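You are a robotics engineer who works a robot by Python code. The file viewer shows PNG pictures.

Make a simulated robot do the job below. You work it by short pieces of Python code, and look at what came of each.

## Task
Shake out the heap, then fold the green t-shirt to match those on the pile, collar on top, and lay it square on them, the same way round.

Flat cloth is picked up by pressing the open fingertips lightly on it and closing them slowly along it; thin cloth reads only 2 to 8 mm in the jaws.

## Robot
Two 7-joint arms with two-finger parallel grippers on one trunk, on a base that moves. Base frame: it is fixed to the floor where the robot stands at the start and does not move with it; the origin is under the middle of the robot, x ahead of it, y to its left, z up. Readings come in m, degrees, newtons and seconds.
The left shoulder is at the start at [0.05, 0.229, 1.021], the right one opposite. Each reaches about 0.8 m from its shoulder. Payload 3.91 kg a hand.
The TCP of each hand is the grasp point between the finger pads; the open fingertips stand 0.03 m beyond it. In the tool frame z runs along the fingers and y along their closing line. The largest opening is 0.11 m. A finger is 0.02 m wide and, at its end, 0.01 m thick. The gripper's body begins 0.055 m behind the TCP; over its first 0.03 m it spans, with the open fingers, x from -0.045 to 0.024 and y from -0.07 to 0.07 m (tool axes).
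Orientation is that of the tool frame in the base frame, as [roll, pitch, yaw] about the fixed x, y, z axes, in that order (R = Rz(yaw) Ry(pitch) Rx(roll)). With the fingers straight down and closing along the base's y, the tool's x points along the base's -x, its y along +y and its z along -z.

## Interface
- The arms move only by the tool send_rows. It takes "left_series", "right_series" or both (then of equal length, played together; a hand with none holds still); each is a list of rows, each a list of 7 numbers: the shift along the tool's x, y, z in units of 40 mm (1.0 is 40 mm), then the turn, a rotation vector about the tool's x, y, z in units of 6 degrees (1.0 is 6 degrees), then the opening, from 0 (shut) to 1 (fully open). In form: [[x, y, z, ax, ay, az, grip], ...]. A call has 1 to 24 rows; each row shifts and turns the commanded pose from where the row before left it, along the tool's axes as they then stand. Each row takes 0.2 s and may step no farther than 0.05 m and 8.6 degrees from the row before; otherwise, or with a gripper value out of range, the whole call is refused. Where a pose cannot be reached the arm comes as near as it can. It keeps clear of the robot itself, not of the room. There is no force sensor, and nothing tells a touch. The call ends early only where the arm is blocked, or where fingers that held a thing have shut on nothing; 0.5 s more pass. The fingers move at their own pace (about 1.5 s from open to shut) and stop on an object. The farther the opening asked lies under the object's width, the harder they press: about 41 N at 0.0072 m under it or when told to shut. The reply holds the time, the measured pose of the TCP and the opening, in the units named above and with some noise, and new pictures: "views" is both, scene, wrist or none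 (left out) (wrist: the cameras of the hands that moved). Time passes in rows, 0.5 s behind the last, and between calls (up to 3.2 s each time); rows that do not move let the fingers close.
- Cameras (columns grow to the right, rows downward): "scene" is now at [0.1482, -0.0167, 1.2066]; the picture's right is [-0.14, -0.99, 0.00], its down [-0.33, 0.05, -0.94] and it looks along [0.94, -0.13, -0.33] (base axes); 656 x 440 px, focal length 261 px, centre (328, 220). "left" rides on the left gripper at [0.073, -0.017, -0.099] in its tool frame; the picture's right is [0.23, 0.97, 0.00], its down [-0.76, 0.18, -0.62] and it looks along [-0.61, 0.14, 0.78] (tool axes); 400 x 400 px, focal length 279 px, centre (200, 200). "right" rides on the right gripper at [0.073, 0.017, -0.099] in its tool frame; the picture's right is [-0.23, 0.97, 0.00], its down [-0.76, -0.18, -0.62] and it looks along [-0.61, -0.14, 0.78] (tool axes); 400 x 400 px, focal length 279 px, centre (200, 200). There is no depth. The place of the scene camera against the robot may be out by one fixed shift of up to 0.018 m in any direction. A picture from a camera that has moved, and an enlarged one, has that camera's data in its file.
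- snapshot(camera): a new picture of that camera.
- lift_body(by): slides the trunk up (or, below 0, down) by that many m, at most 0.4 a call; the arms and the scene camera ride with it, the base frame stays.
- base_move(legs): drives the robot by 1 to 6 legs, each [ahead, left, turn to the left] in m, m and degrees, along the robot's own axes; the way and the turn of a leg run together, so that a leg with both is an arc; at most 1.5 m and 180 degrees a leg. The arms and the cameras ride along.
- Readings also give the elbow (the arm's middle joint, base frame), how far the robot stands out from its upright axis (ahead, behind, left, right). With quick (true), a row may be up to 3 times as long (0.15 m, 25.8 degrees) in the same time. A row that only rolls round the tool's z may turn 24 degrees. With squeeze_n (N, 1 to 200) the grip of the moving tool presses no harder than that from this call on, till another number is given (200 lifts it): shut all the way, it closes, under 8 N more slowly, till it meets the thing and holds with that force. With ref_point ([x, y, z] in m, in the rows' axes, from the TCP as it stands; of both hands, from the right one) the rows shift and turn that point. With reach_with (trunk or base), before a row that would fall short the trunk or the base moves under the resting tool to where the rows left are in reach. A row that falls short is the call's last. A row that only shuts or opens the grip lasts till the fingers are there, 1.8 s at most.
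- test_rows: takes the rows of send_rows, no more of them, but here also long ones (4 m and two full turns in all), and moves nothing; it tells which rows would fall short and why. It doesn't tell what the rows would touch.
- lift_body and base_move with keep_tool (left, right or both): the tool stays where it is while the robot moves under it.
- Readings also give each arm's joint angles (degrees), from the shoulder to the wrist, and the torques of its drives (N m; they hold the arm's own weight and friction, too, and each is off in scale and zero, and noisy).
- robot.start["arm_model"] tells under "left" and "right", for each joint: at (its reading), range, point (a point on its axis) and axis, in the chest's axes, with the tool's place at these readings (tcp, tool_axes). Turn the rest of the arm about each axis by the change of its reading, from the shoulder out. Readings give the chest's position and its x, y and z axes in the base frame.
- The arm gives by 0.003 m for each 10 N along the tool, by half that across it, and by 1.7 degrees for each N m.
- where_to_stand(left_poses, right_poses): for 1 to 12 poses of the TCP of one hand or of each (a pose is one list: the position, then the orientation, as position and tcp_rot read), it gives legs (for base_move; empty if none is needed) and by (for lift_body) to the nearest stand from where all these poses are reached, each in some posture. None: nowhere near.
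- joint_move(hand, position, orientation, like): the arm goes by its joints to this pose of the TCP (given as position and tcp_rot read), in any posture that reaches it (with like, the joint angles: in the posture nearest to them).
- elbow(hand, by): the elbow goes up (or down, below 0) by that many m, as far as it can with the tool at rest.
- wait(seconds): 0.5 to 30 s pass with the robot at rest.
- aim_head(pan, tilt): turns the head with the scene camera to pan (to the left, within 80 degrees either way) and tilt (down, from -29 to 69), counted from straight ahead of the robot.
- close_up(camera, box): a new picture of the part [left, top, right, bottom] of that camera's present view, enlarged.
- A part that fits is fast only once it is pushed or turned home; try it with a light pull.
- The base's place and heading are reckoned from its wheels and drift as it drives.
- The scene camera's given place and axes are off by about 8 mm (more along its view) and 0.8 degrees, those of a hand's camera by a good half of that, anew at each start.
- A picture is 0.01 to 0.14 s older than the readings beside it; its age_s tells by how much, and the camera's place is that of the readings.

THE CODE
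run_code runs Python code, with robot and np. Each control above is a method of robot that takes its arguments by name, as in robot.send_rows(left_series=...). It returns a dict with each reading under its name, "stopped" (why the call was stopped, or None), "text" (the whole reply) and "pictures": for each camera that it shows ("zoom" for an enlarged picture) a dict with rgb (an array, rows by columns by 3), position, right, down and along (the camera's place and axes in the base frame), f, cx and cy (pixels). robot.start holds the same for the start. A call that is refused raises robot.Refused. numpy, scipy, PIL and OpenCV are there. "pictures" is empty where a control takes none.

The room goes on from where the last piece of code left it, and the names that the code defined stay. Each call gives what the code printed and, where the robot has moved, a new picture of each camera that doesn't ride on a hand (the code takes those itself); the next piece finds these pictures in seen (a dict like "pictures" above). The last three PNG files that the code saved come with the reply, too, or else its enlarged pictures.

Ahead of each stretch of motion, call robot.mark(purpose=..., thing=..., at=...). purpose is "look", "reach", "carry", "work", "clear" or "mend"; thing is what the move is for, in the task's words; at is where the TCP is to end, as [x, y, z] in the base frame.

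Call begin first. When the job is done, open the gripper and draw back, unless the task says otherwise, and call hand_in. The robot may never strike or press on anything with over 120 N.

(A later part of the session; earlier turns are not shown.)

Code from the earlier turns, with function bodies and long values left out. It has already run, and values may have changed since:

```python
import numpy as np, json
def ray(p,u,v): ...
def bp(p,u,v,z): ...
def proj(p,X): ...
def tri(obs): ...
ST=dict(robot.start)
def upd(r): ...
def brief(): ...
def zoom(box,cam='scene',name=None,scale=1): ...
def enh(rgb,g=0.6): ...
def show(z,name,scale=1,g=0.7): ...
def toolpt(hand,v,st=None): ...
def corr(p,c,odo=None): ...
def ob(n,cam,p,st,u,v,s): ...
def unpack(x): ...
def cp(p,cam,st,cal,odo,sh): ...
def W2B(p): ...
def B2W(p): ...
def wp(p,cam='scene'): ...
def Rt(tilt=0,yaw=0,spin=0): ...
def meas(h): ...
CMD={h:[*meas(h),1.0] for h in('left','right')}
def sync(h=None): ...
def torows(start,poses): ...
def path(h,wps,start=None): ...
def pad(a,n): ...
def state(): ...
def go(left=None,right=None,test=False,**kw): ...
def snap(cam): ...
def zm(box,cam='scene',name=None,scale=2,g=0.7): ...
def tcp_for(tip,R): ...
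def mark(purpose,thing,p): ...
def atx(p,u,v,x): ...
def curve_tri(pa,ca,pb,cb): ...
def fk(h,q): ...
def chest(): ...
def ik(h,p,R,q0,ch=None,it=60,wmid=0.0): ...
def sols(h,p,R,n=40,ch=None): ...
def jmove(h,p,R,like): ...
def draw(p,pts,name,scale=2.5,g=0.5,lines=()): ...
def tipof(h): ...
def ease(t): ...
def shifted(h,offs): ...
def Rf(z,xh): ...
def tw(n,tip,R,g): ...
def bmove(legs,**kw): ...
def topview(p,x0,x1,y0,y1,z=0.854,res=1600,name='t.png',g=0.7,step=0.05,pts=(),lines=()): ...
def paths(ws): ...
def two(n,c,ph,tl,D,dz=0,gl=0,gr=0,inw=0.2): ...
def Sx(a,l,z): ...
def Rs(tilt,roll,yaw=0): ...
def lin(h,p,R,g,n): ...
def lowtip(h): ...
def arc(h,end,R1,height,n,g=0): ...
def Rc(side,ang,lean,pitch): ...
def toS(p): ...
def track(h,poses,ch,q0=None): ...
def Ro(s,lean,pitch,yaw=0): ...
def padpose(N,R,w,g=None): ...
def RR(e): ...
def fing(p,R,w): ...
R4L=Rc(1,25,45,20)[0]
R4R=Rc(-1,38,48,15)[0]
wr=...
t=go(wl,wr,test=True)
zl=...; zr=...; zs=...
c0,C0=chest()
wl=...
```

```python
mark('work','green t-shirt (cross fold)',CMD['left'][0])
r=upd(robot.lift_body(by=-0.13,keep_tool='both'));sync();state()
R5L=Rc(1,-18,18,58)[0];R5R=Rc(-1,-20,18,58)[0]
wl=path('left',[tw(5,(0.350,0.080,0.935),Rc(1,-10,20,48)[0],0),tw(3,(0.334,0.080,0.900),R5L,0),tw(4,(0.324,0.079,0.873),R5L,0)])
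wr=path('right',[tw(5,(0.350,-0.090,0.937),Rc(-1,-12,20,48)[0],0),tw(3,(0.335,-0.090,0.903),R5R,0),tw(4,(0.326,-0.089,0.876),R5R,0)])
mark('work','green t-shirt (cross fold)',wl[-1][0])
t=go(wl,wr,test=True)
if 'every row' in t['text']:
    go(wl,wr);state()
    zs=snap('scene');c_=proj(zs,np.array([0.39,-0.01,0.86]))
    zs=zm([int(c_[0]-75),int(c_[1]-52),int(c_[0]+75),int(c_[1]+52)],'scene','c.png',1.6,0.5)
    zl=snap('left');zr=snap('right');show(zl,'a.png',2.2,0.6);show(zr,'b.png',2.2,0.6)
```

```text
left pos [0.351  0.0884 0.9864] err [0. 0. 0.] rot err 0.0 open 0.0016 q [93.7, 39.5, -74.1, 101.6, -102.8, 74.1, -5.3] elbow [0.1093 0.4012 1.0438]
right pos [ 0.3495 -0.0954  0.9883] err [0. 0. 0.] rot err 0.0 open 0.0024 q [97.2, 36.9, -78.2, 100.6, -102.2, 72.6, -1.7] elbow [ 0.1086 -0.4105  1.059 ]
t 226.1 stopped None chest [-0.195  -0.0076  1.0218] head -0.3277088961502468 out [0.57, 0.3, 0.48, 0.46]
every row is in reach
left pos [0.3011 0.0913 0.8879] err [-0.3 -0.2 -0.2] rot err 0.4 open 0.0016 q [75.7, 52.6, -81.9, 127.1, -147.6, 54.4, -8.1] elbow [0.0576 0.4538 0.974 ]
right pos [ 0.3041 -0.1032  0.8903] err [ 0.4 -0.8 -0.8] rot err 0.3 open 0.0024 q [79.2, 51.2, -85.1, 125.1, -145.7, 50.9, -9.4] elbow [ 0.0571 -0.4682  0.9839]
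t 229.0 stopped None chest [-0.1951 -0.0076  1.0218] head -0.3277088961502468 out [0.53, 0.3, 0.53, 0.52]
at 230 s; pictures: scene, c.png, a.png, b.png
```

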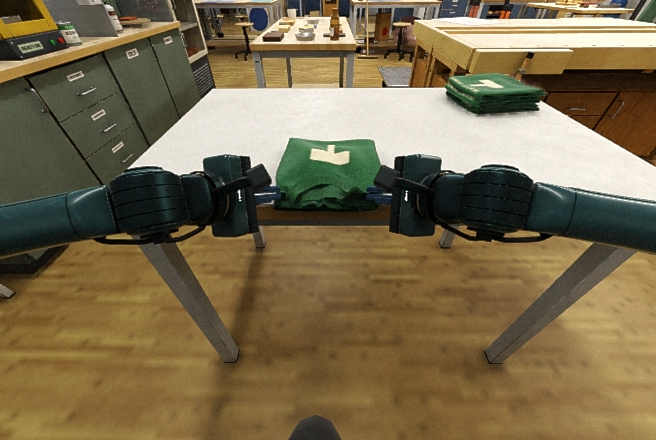

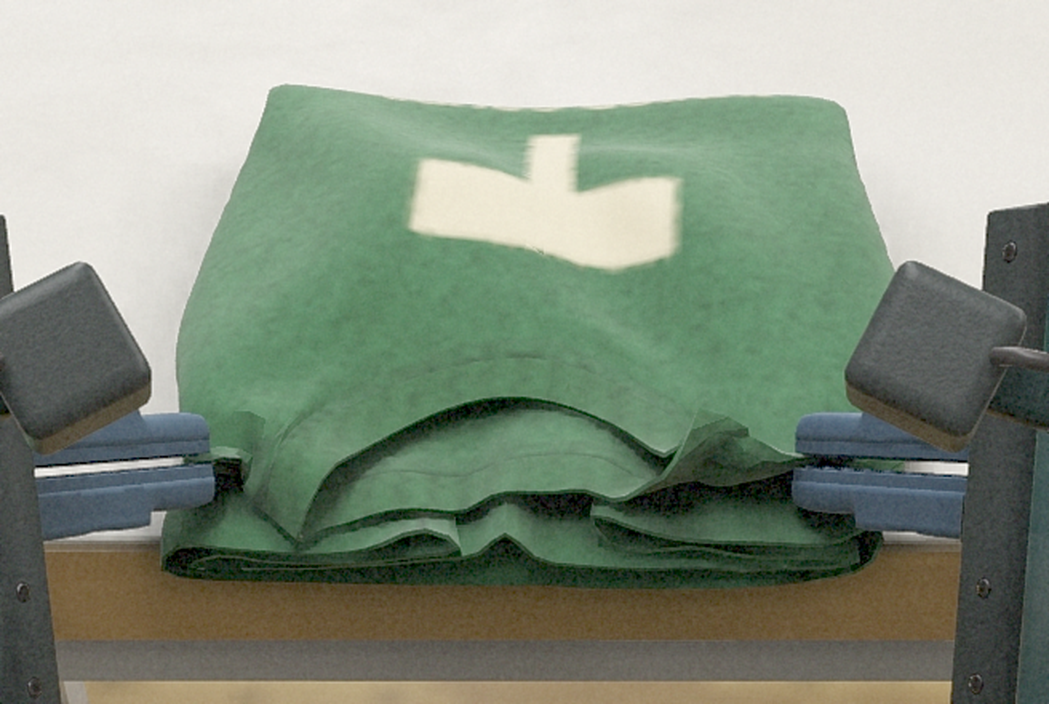

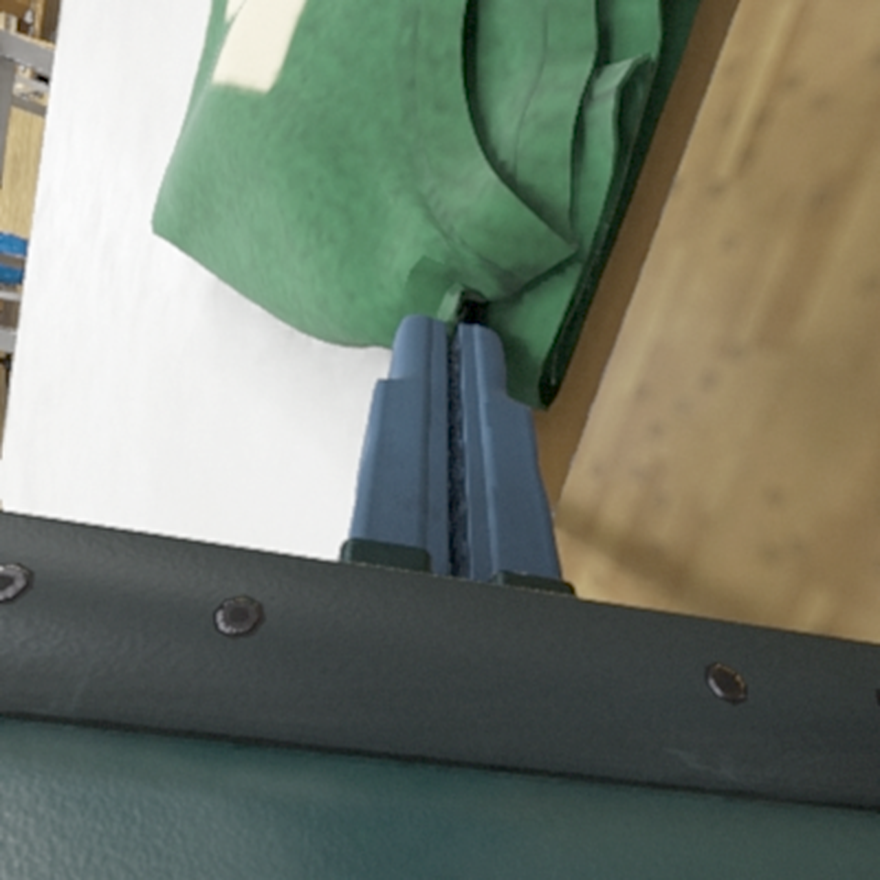

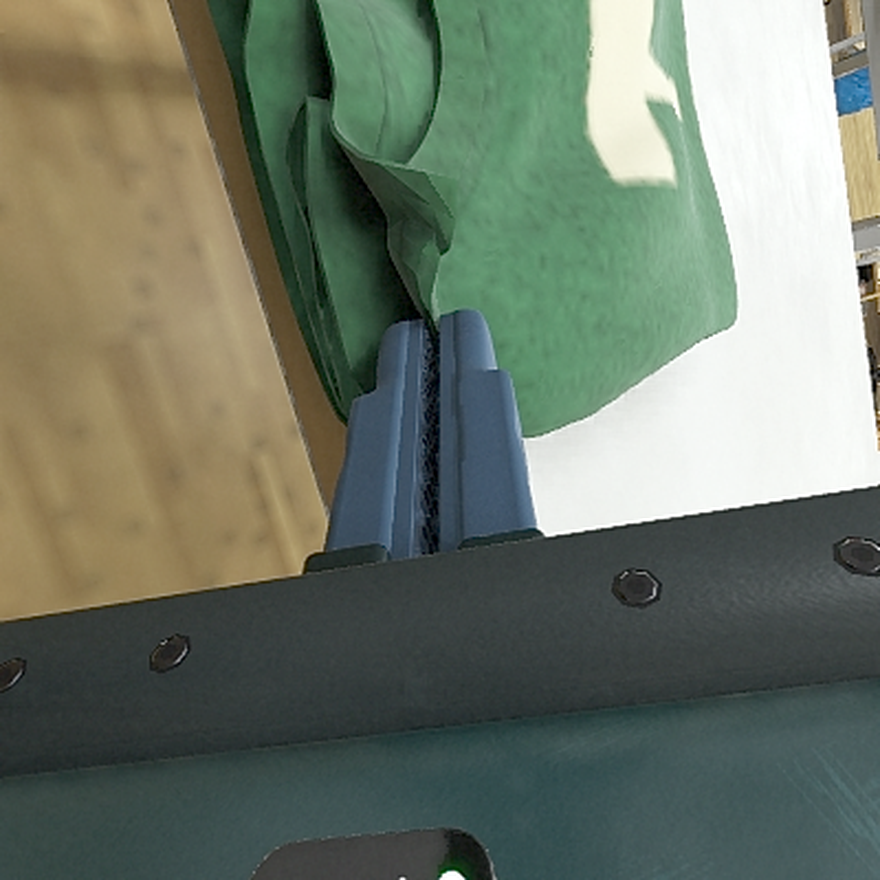

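```python
print('collar tip L',tri([(zl,577/2.2,250/2.2),(zs,299/1.6,542/1.6)]))
print('collar tip R',tri([(zr,392/2.2,166/2.2),(zs,668/1.6,458/1.6)]))
print('hem L',tri([(zl,545/2.2,407/2.2),(zs,164/1.6,568/1.6)]))
print('flap L',tri([(zl,650/2.2,58/2.2),(zs,460/1.6,550/1.6)]))
print('flap R',tri([(zr,308/2.2,98/2.2),(zs,592/1.6,514/1.6)]))
print('fold L',tri([(zl,153/2.2,228/2.2),(zs,272/1.6,88/1.6)]))
print('fold R',tri([(zr,736/2.2,322/2.2),(zs,845/1.6,106/1.6)]))
print('head near L',tri([(zl,268/2.2,92/2.2),(zs,410/1.6,230/1.6)]))
print('head far L',tri([(zl,214/2.2,82/2.2),(zs,422/1.6,160/1.6)]))
print('head near R',tri([(zr,612/2.2,180/2.2),(zs,678/1.6,254/1.6)]))
print('head far R',tri([(zr,674/2.2,186/2.2),(zs,682/1.6,179/1.6)]))
print('side R',bp(zr,530/2.2,436/2.2,0.872),'side L',bp(zl,350/2.2,344/2.2,0.872))
topview(zs,0.27,0.60,-0.16,0.16,z=0.872,res=2600,name='b.png',g=0.6,step=0.02)
```

```text
collar tip L (array([0.304 , 0.0499, 0.8604]), [array([1.9, 3.5]), array([ 3.1, -3.3])])
collar tip R (array([ 0.324 , -0.046 ,  0.8739]), [array([-3.9,  2.9]), array([-1.7, -5.3])])
hem L (array([0.3096, 0.0877, 0.8459]), [array([0.1, 4. ]), array([ 5.1, -1.6])])
flap L (array([0.3049, 0.0081, 0.8567]), [array([2.1, 2.5]), array([ 1.7, -3. ])])
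flap R (array([ 0.3179, -0.0256,  0.8596]), [array([-3.5,  3.3]), array([-2.1, -5. ])])
fold L (array([0.5225, 0.0778, 0.8802]), [array([-2.9,  1.8]), array([4.7, 4.1])])
fold R (array([ 0.4993, -0.115 ,  0.8865]), [array([0., 0.]), array([0. , 0.1])])
head near L (array([0.4093, 0.0256, 0.8906]), [array([-1.1, -0. ]), array([0.6, 1.5])])
head far L (array([0.4453, 0.0231, 0.8937]), [array([-2.2,  0.3]), array([1.6, 2.9])])
head near R (array([ 0.4029, -0.0539,  0.8883]), [array([-2.2, -0.3]), array([ 1.3, -2.8])])
head far R (array([ 0.4416, -0.0575,  0.8918]), [array([-1.7, -0.6]), array([ 1.8, -2.2])])
side R [ 0.3564 -0.1197  0.872 ] side L [0.3632 0.0869 0.872 ]
at 230 s; pictures: b.png
```

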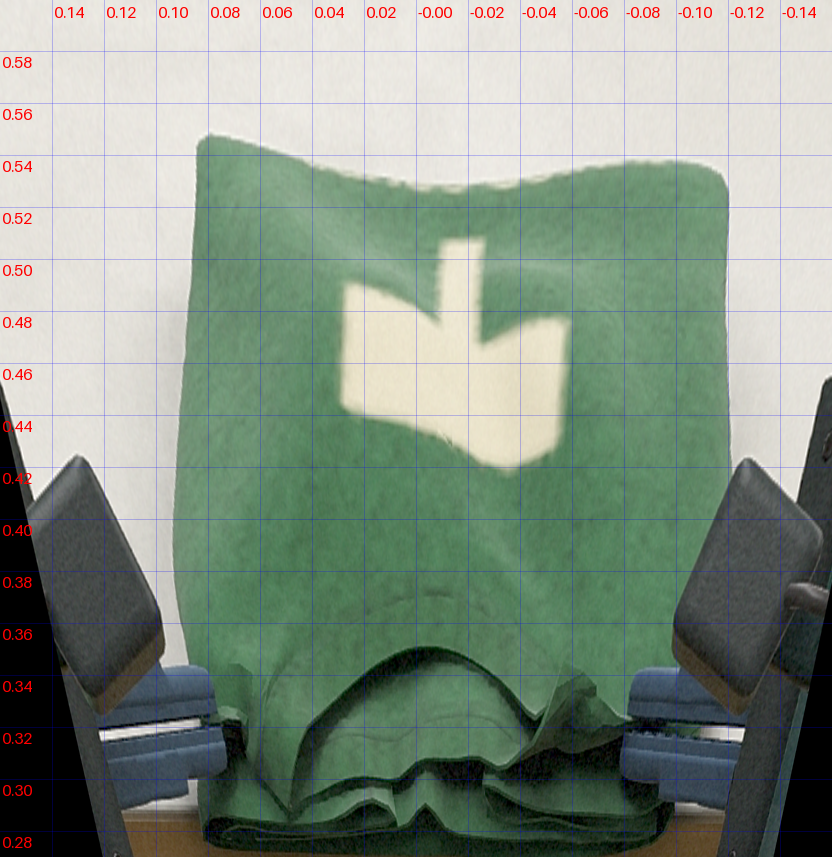

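```python
wl=path('left',[tw(5,(0.302,0.078,0.871),R5L,0)])
wr=path('right',[tw(5,(0.302,-0.088,0.874),R5R,0)])
mark('carry','green t-shirt (slide to the table edge)',wl[-1][0])
t=go(wl,wr,test=True)
if 'every row' in t['text']:
    go(wl,wr);state()
    zs=zm([252,128,402,232],'scene','c.png',1.6,0.5)
    zl=snap('left');zr=snap('right');show(zl,'a.png',2.2,0.5);show(zr,'b.png',2.2,0.5)
```

```text
every row is in reach
left pos [0.2794 0.0902 0.8855] err [ 0.1 -0.3 -0.6] rot err 0.4 open 0.0016 q [76.0, 53.8, -83.2, 131.6, -149.8, 56.7, -5.0] elbow [0.0529 0.4575 0.9749]
right pos [ 0.2795 -0.1019  0.8886] err [-0.3 -0.6 -0.5] rot err 0.4 open 0.0024 q [79.1, 52.7, -86.1, 130.4, -149.0, 53.6, -5.7] elbow [ 0.0505 -0.4734  0.9828]
t 231.5 stopped None chest [-0.1953 -0.0075  1.0206] head -0.3277088961502468 out [0.51, 0.3, 0.53, 0.52]
at 232 s; pictures: scene, c.png, a.png, b.png
```

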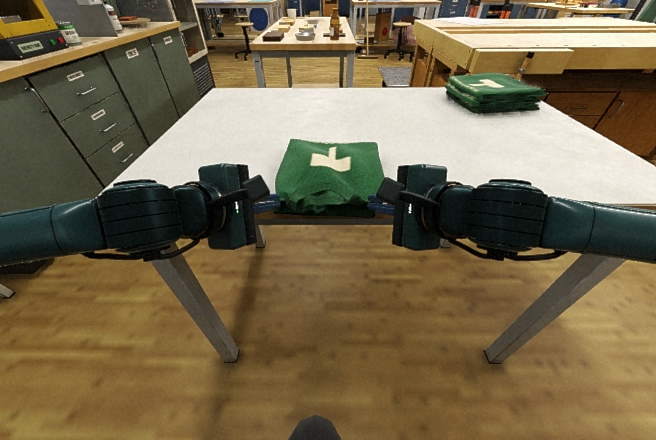

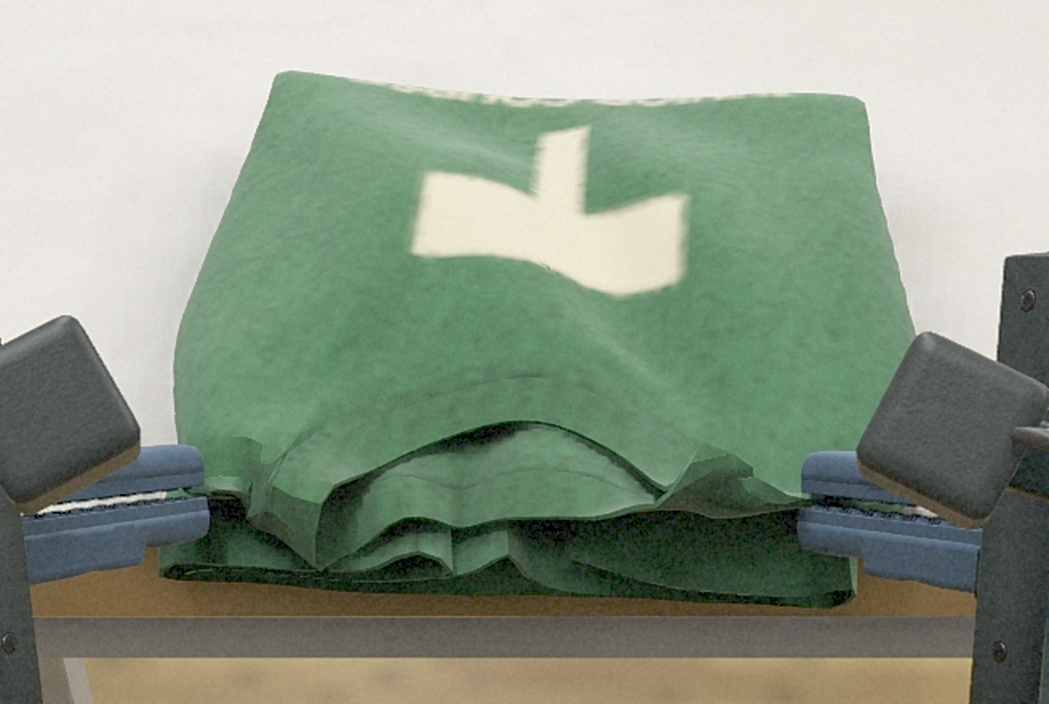

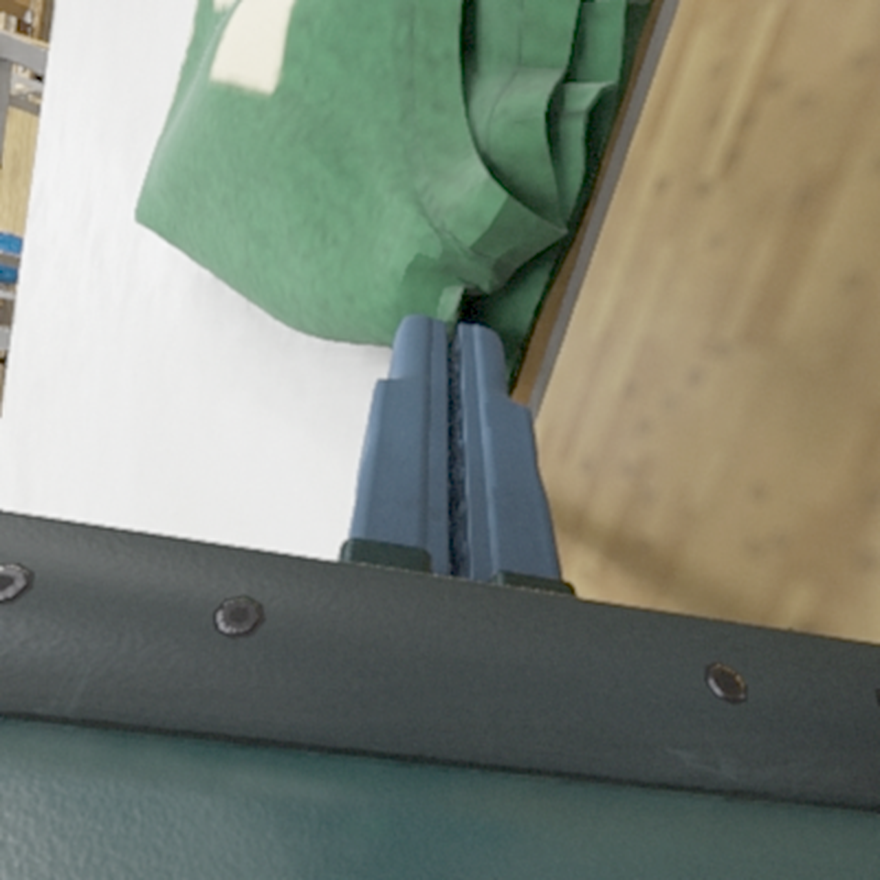

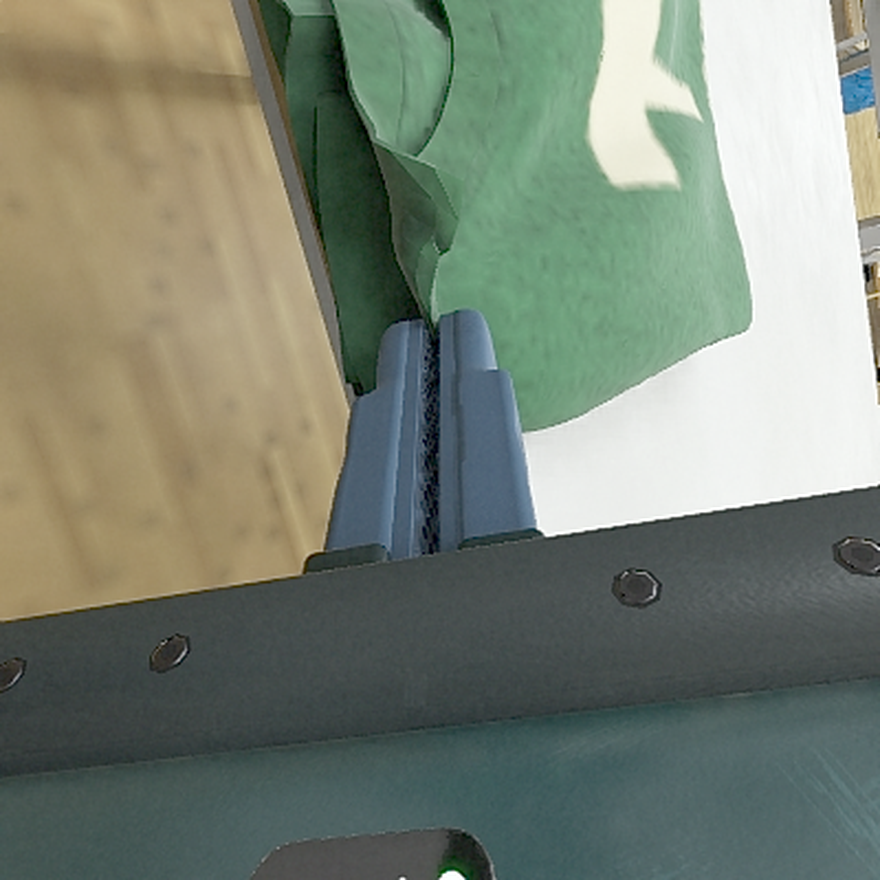

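```python
print('collar tip L',tri([(zl,566/2.2,232/2.2),(zs,316/1.6,568/1.6)]))
print('flap L',tri([(zl,612/2.2,85/2.2),(zs,450/1.6,572/1.6)]))
print('fold L',tri([(zl,136/2.2,215/2.2),(zs,277/1.6,73/1.6)]))
print('fold R',tri([(zr,750/2.2,328/2.2),(zs,863/1.6,100/1.6)]))
print('hem R',tri([(zr,350/2.2,392/2.2),(zs,853/1.6,600/1.6)]))
print('flap R',tri([(zr,317/2.2,94/2.2),(zs,575/1.6,560/1.6)]))
zs2=zm([268,180,388,232],'scene','c.png',2,0.35)
zl2=zm([190,20,330,200],'left','a.png',2,0.4);zr2=zm([90,20,230,200],'right','b.png',2,0.4)
```

```text
collar tip L (array([0.2882, 0.0445, 0.8567]), [array([2.1, 2.8]), array([ 2.4, -3.3])])
flap L (array([0.2928, 0.0105, 0.8515]), [array([2.5, 2.5]), array([ 1.7, -3.7])])
fold L (array([0.508 , 0.0735, 0.8839]), [array([-3. ,  2.2]), array([5.6, 4.4])])
fold R (array([ 0.4889, -0.1199,  0.8853]), [array([-0.1, -0.2]), array([ 0.5, -0.1])])
hem R (array([ 0.3006, -0.0957,  0.8337]), [array([-1. ,  3.5]), array([-4.5, -2.6])])
flap R (array([ 0.3021, -0.0208,  0.8499]), [array([-5.3,  3.7]), array([-2.3, -7.7])])
at 232 s; pictures: c.png, a.png, b.png
```

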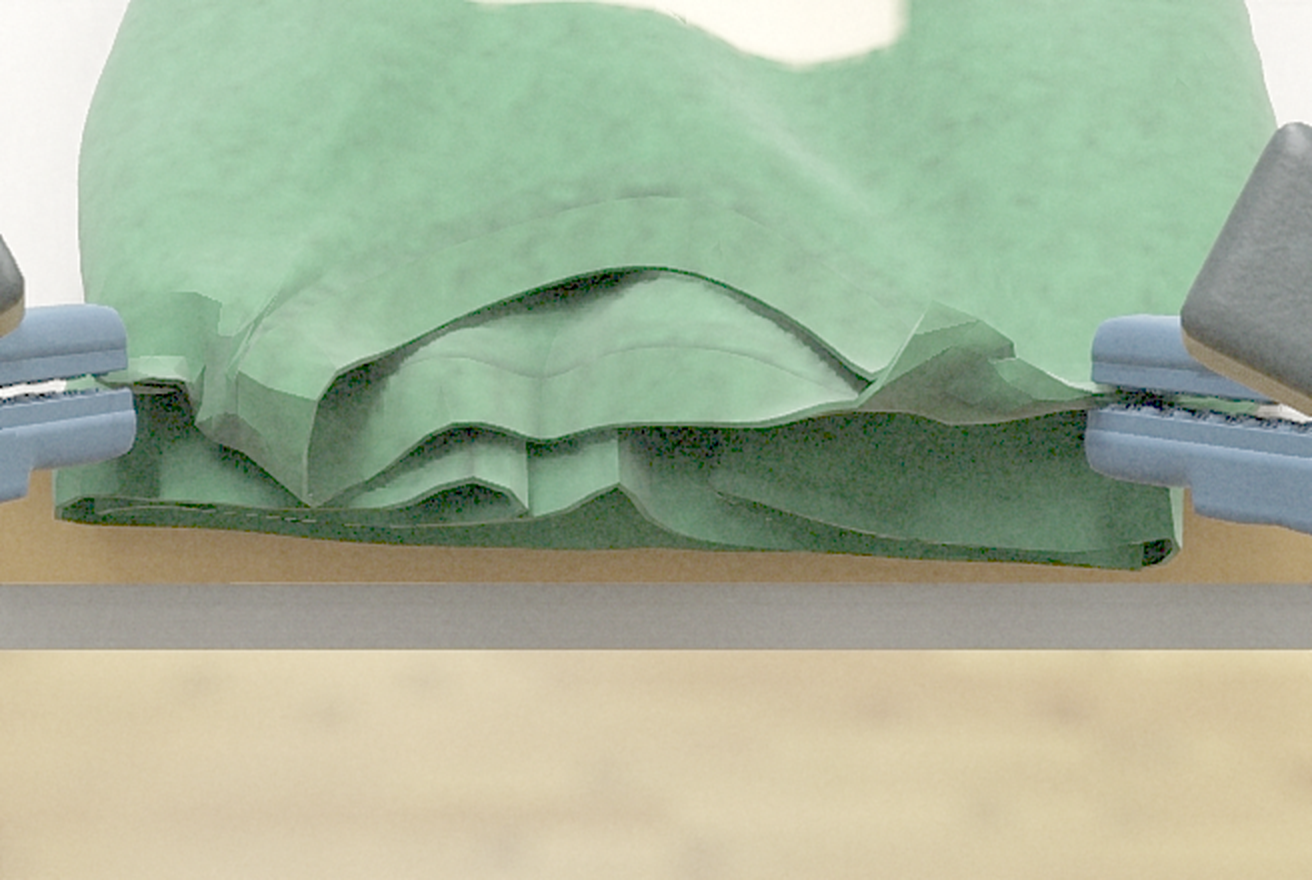

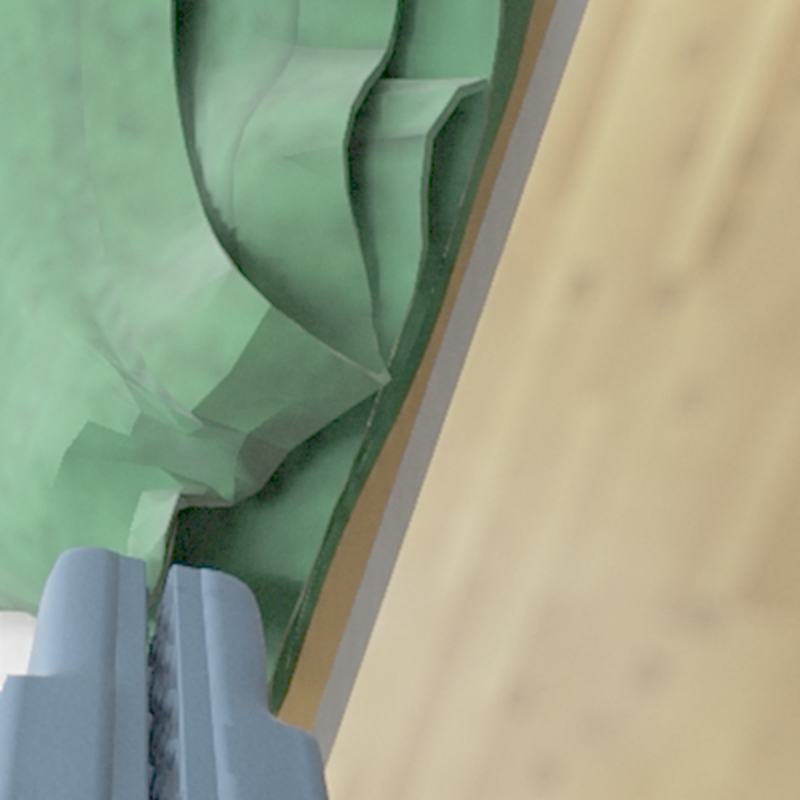

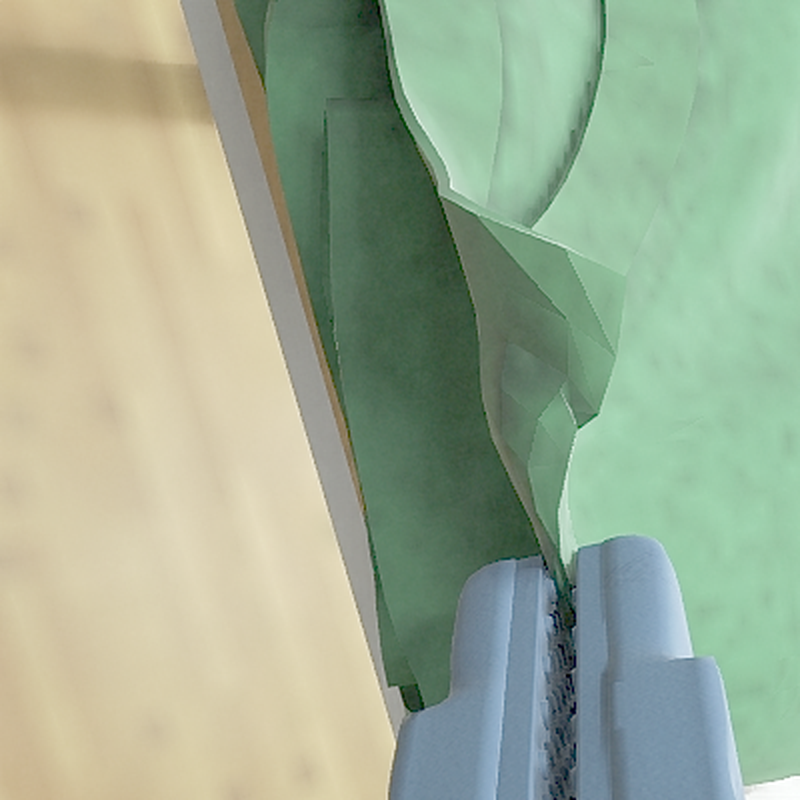

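```python
R6L=Rc(1,-24,4,62)[0];R6R=Rc(-1,-24,4,62)[0]
seq={}
for h,s,y,dz,R0,R1 in(('left',1,0.078,0,R5L,R6L),('right',-1,-0.088,0.003,R5R,R6R)):
    seq[h]=path(h,[(3,*padpose([0.300,y,0.866+dz],R0,0.02)),(4,*padpose([0.274,y+s*0.006,0.858+dz],R1,0.05)),(4,*padpose([0.276,y+s*0.004,0.815+dz],R1,0.085))])
mark('reach','green t-shirt (all layers at the open end)',seq['left'][-1][0])
t=go(seq['left'],seq['right'],test=True)
if 'every row' in t['text']:
    go(seq['left'],seq['right']);state()
    zs=zm([252,128,402,232],'scene','c.png',1.6,0.5)
    zl=snap('left');zr=snap('right');show(zl,'a.png',2.2,0.5);show(zr,'b.png',2.2,0.5)
```

```text
every row is in reach
left pos [0.2709 0.0875 0.8656] err [-0.6 -0.5 -0.9] rot err 0.2 open 0.0856 q [73.5, 53.0, -87.4, 133.4, -161.8, 58.8, -13.1] elbow [0.0536 0.4545 0.9639]
right pos [ 0.2711 -0.0982  0.8684] err [-0.4 -0.2 -1.1] rot err 0.4 open 0.0848 q [76.7, 50.5, -90.1, 132.5, -161.6, 59.0, -11.8] elbow [ 0.0575 -0.4654  0.9719]
t 234.5 stopped None chest [-0.1953 -0.0075  1.0206] head -0.3277088961502468 out [0.52, 0.3, 0.52, 0.51]
at 235 s; pictures: scene, c.png, a.png, b.png
```

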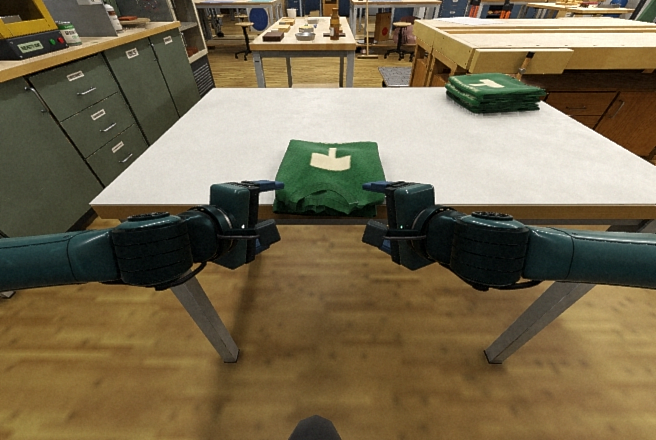

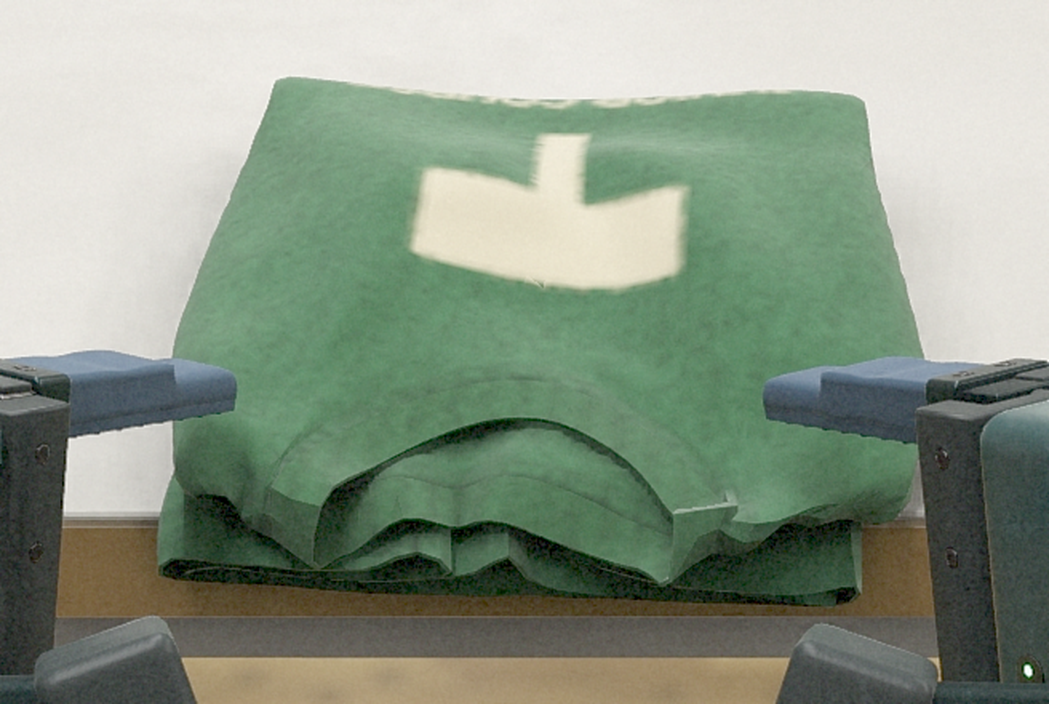

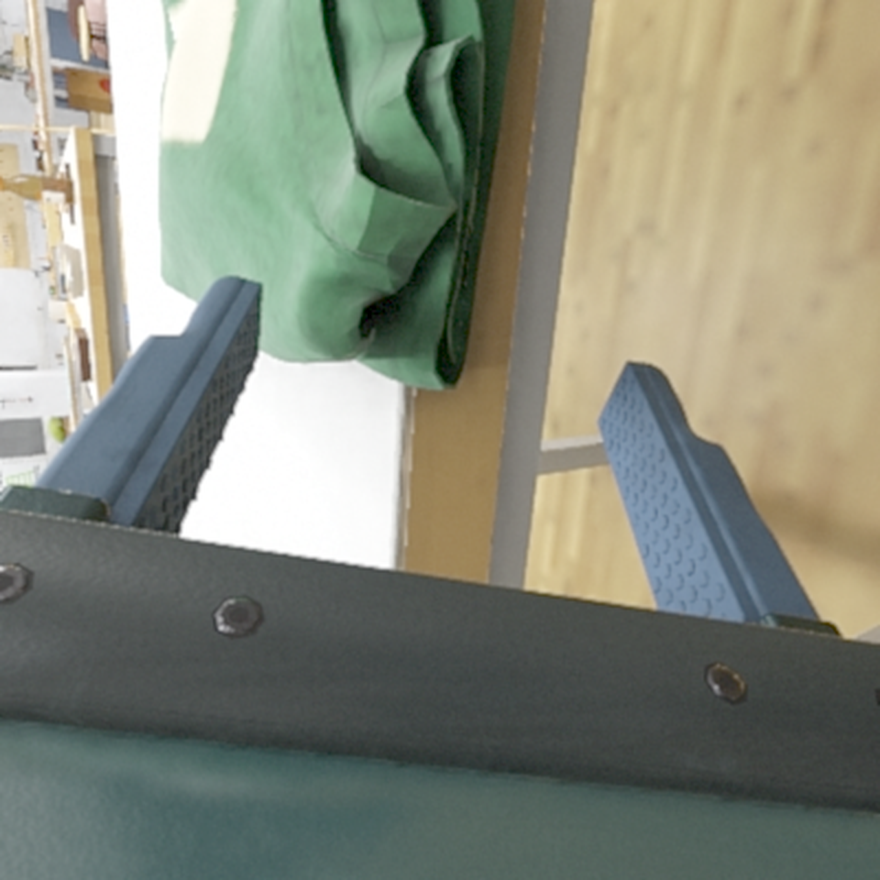

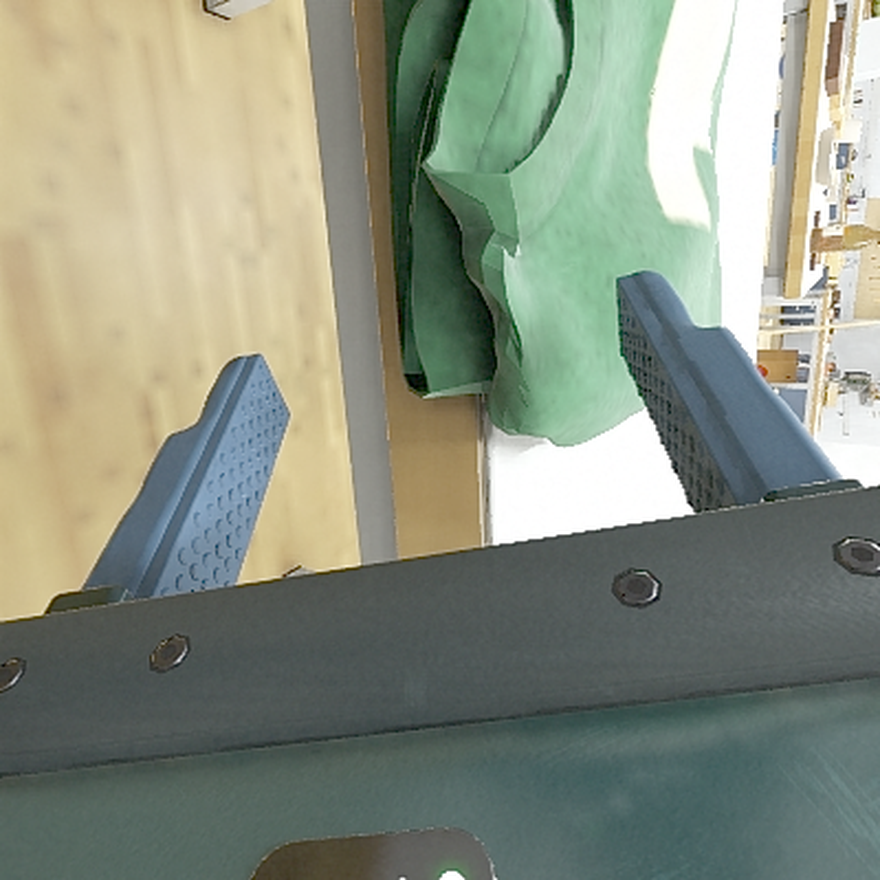

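```python
print('edge scene',bp(zs,100/1.6,524/1.6,0.849),bp(zs,912/1.6,527/1.6,0.849))
print('edge left',bp(zl,414/2.2,400/2.2,0.849),bp(zl,404/2.2,560/2.2,0.849),' right',bp(zr,477/2.2,410/2.2,0.852),bp(zr,484/2.2,540/2.2,0.852))
print('edge at x=.317',atx(zl,414/2.2,400/2.2,0.317),atx(zl,512/2.2,350/2.2,0.317),atx(zr,477/2.2,410/2.2,0.317),atx(zr,385/2.2,380/2.2,0.317),atx(zs,100/1.6,524/1.6,0.317),atx(zs,100/1.6,618/1.6,0.317))
print('hem L',tri([(zl,452/2.2,387/2.2),(zs,160/1.6,572/1.6)]))
print('hem R',tri([(zr,414/2.2,395/2.2),(zs,858/1.6,597/1.6)]))
print('collar tip L',tri([(zl,453/2.2,211/2.2),(zs,316/1.6,568/1.6)]))
print('collar tip R',tri([(zr,423/2.2,163/2.2),(zs,667/1.6,585/1.6)]))
print('shoulder L',tri([(zl,362/2.2,325/2.2),(zs,205/1.6,493/1.6)]))
print('shoulder R',tri([(zr,500/2.2,425/2.2),(zs,890/1.6,522/1.6)]))
```

```text
edge scene [0.3134 0.1074 0.849 ] [ 0.3113 -0.1132  0.849 ]
edge left [0.312  0.0915 0.849 ] [0.3122 0.1394 0.849 ]  right [ 0.3139 -0.105   0.852 ] [ 0.314  -0.1442  0.852 ]
edge at x=.317 [0.317  0.0928 0.846 ] [0.317  0.0792 0.8125] [ 0.317  -0.1058  0.8502] [ 0.317  -0.0983  0.8181] [0.317  0.1085 0.846 ] [0.317  0.1145 0.811 ]
hem L (array([0.2854, 0.0838, 0.8556]), [array([-0.9,  3.4]), array([4.4, 0.7])])
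hem R (array([ 0.2579, -0.0886,  0.8714]), [array([-0. ,  0.4]), array([-0.4, -0. ])])
collar tip L (array([0.2832, 0.045 , 0.8595]), [array([ 0.7, -0.4]), array([-0.4, -0.7])])
collar tip R (array([ 0.2758, -0.0456,  0.8624]), [array([-5.2, -3. ]), array([ 3.2, -5.3])])
shoulder L (array([0.2928, 0.0708, 0.8753]), [array([-1.5,  3.3]), array([4.1, 1.4])])
shoulder R (array([ 0.2786, -0.0987,  0.8777]), [array([-0.,  0.]), array([-0., -0.])])
at 235 s; pictures: none, as the robot has not moved
```

```python
seq={}
for h,s,y,dz,R1 in(('left',1,0.069,0,R6L),('right',-1,-0.084,0.0035,R6R)):
    seq[h]=path(h,[(4,*padpose([0.307,y+s*0.003,0.817+dz],R1,0.085)),(2,*padpose([0.3075,y+s*0.003,0.829+dz],R1,0.08)),(2,*padpose([0.304,y+s*0.003,0.846+dz],R1,0.066)),(3,*padpose([0.305,y+s*0.003,0.8625+dz],R1,0.05)),(4,*padpose([0.324,y,0.863+dz],R1,0.042))])
mark('reach','green t-shirt (all layers at the open end)',seq['left'][-1][0])
t=go(seq['left'],seq['right'],test=True)
if 'every row' in t['text']:
    go(seq['left'],seq['right']);state()
    zs=zm([252,128,402,232],'scene','c.png',1.6,0.5)
    zl=snap('left');zr=snap('right');show(zl,'a.png',2.2,0.5);show(zr,'b.png',2.2,0.5)
```

```text
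every row is in reach
left pos [0.3094 0.0772 0.8948] err [-0.3 -0.6 -0.7] rot err 0.2 open 0.042 q [79.7, 49.0, -86.2, 126.0, -152.9, 56.7, -17.1] elbow [0.0742 0.4401 0.9831]
right pos [ 0.31   -0.0932  0.8986] err [ 0.3 -0.4 -0.4] rot err 0.3 open 0.0424 q [82.4, 47.6, -88.4, 125.2, -152.3, 56.1, -16.3] elbow [ 0.0726 -0.4546  0.992 ]
t 238.0 stopped None chest [-0.1954 -0.0076  1.0206] head -0.3277088961502468 out [0.55, 0.3, 0.51, 0.5]
at 238 s; pictures: scene, c.png, a.png, b.png
```

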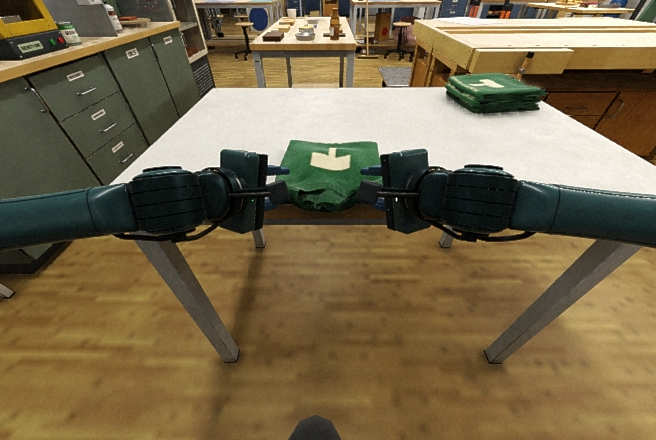

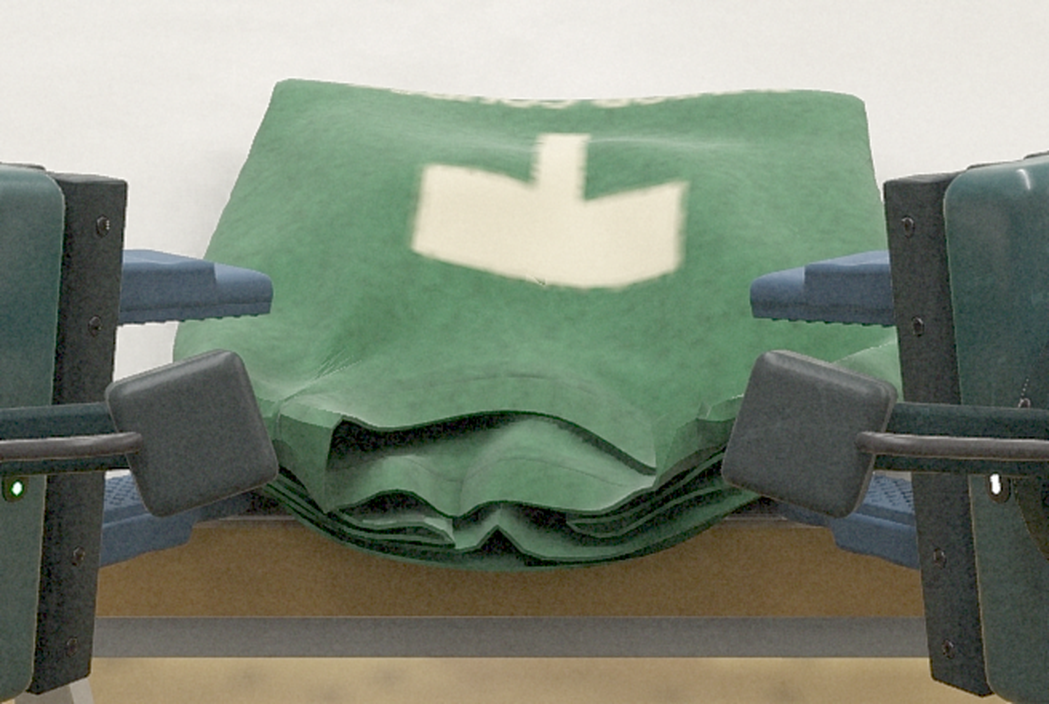

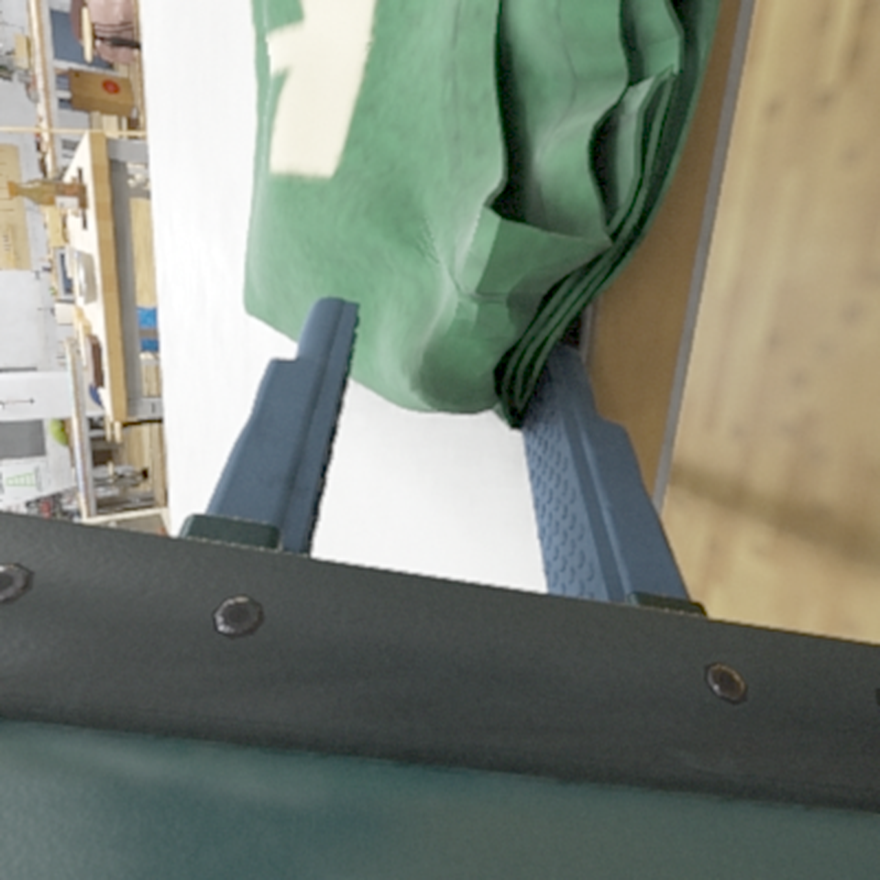

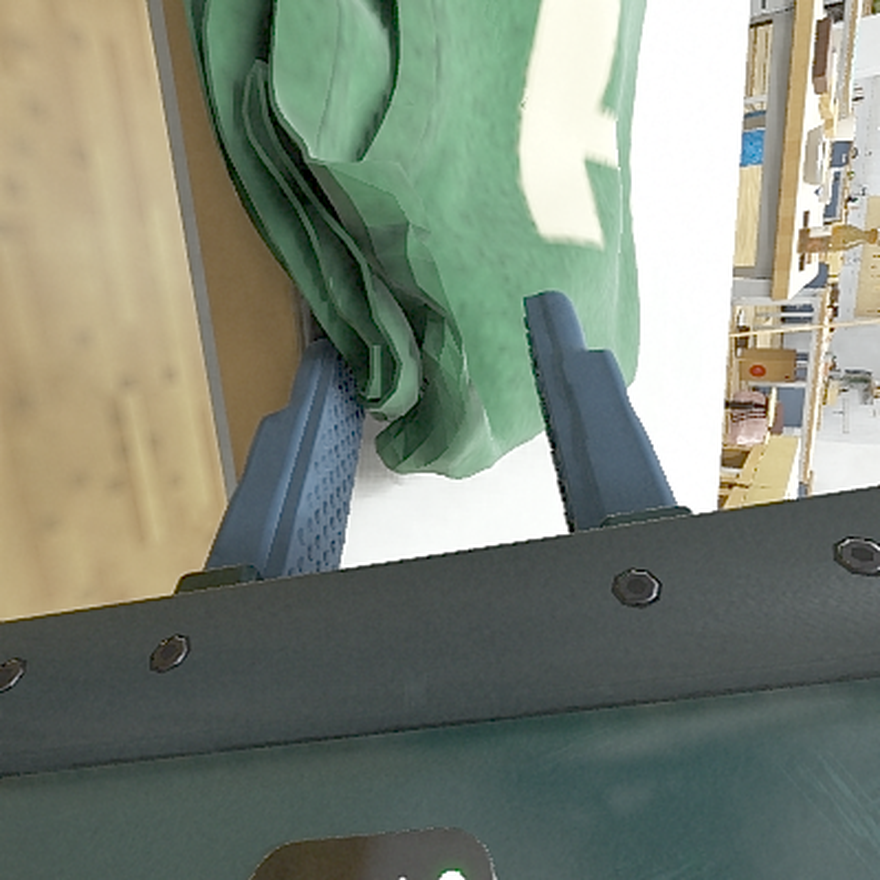

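```python
zl2=zm([180,105,300,225],'left');zr2=zm([115,110,235,230],'right')
for h,z_,nm in(('left',zl2,'a.png'),('right',zr2,'b.png')):
    p_,R_=meas(h);c=R_[:,1]*np.sign(R_[2,1]);w=ST[h+'_opening']
    ls=[[p_+(0.03-d)*R_[:,2]-c*w/2+sx*0.01*R_[:,0] for sx in(-1,1)] for d in(0,0.01,0.02,0.03)]
    draw(z_,[],nm,2.2,0.35,lines=ls)
zs2=zm([258,170,398,222],'scene','c.png',2,0.35)
```

```text
at 238 s; pictures: a.png, b.png, c.png
```

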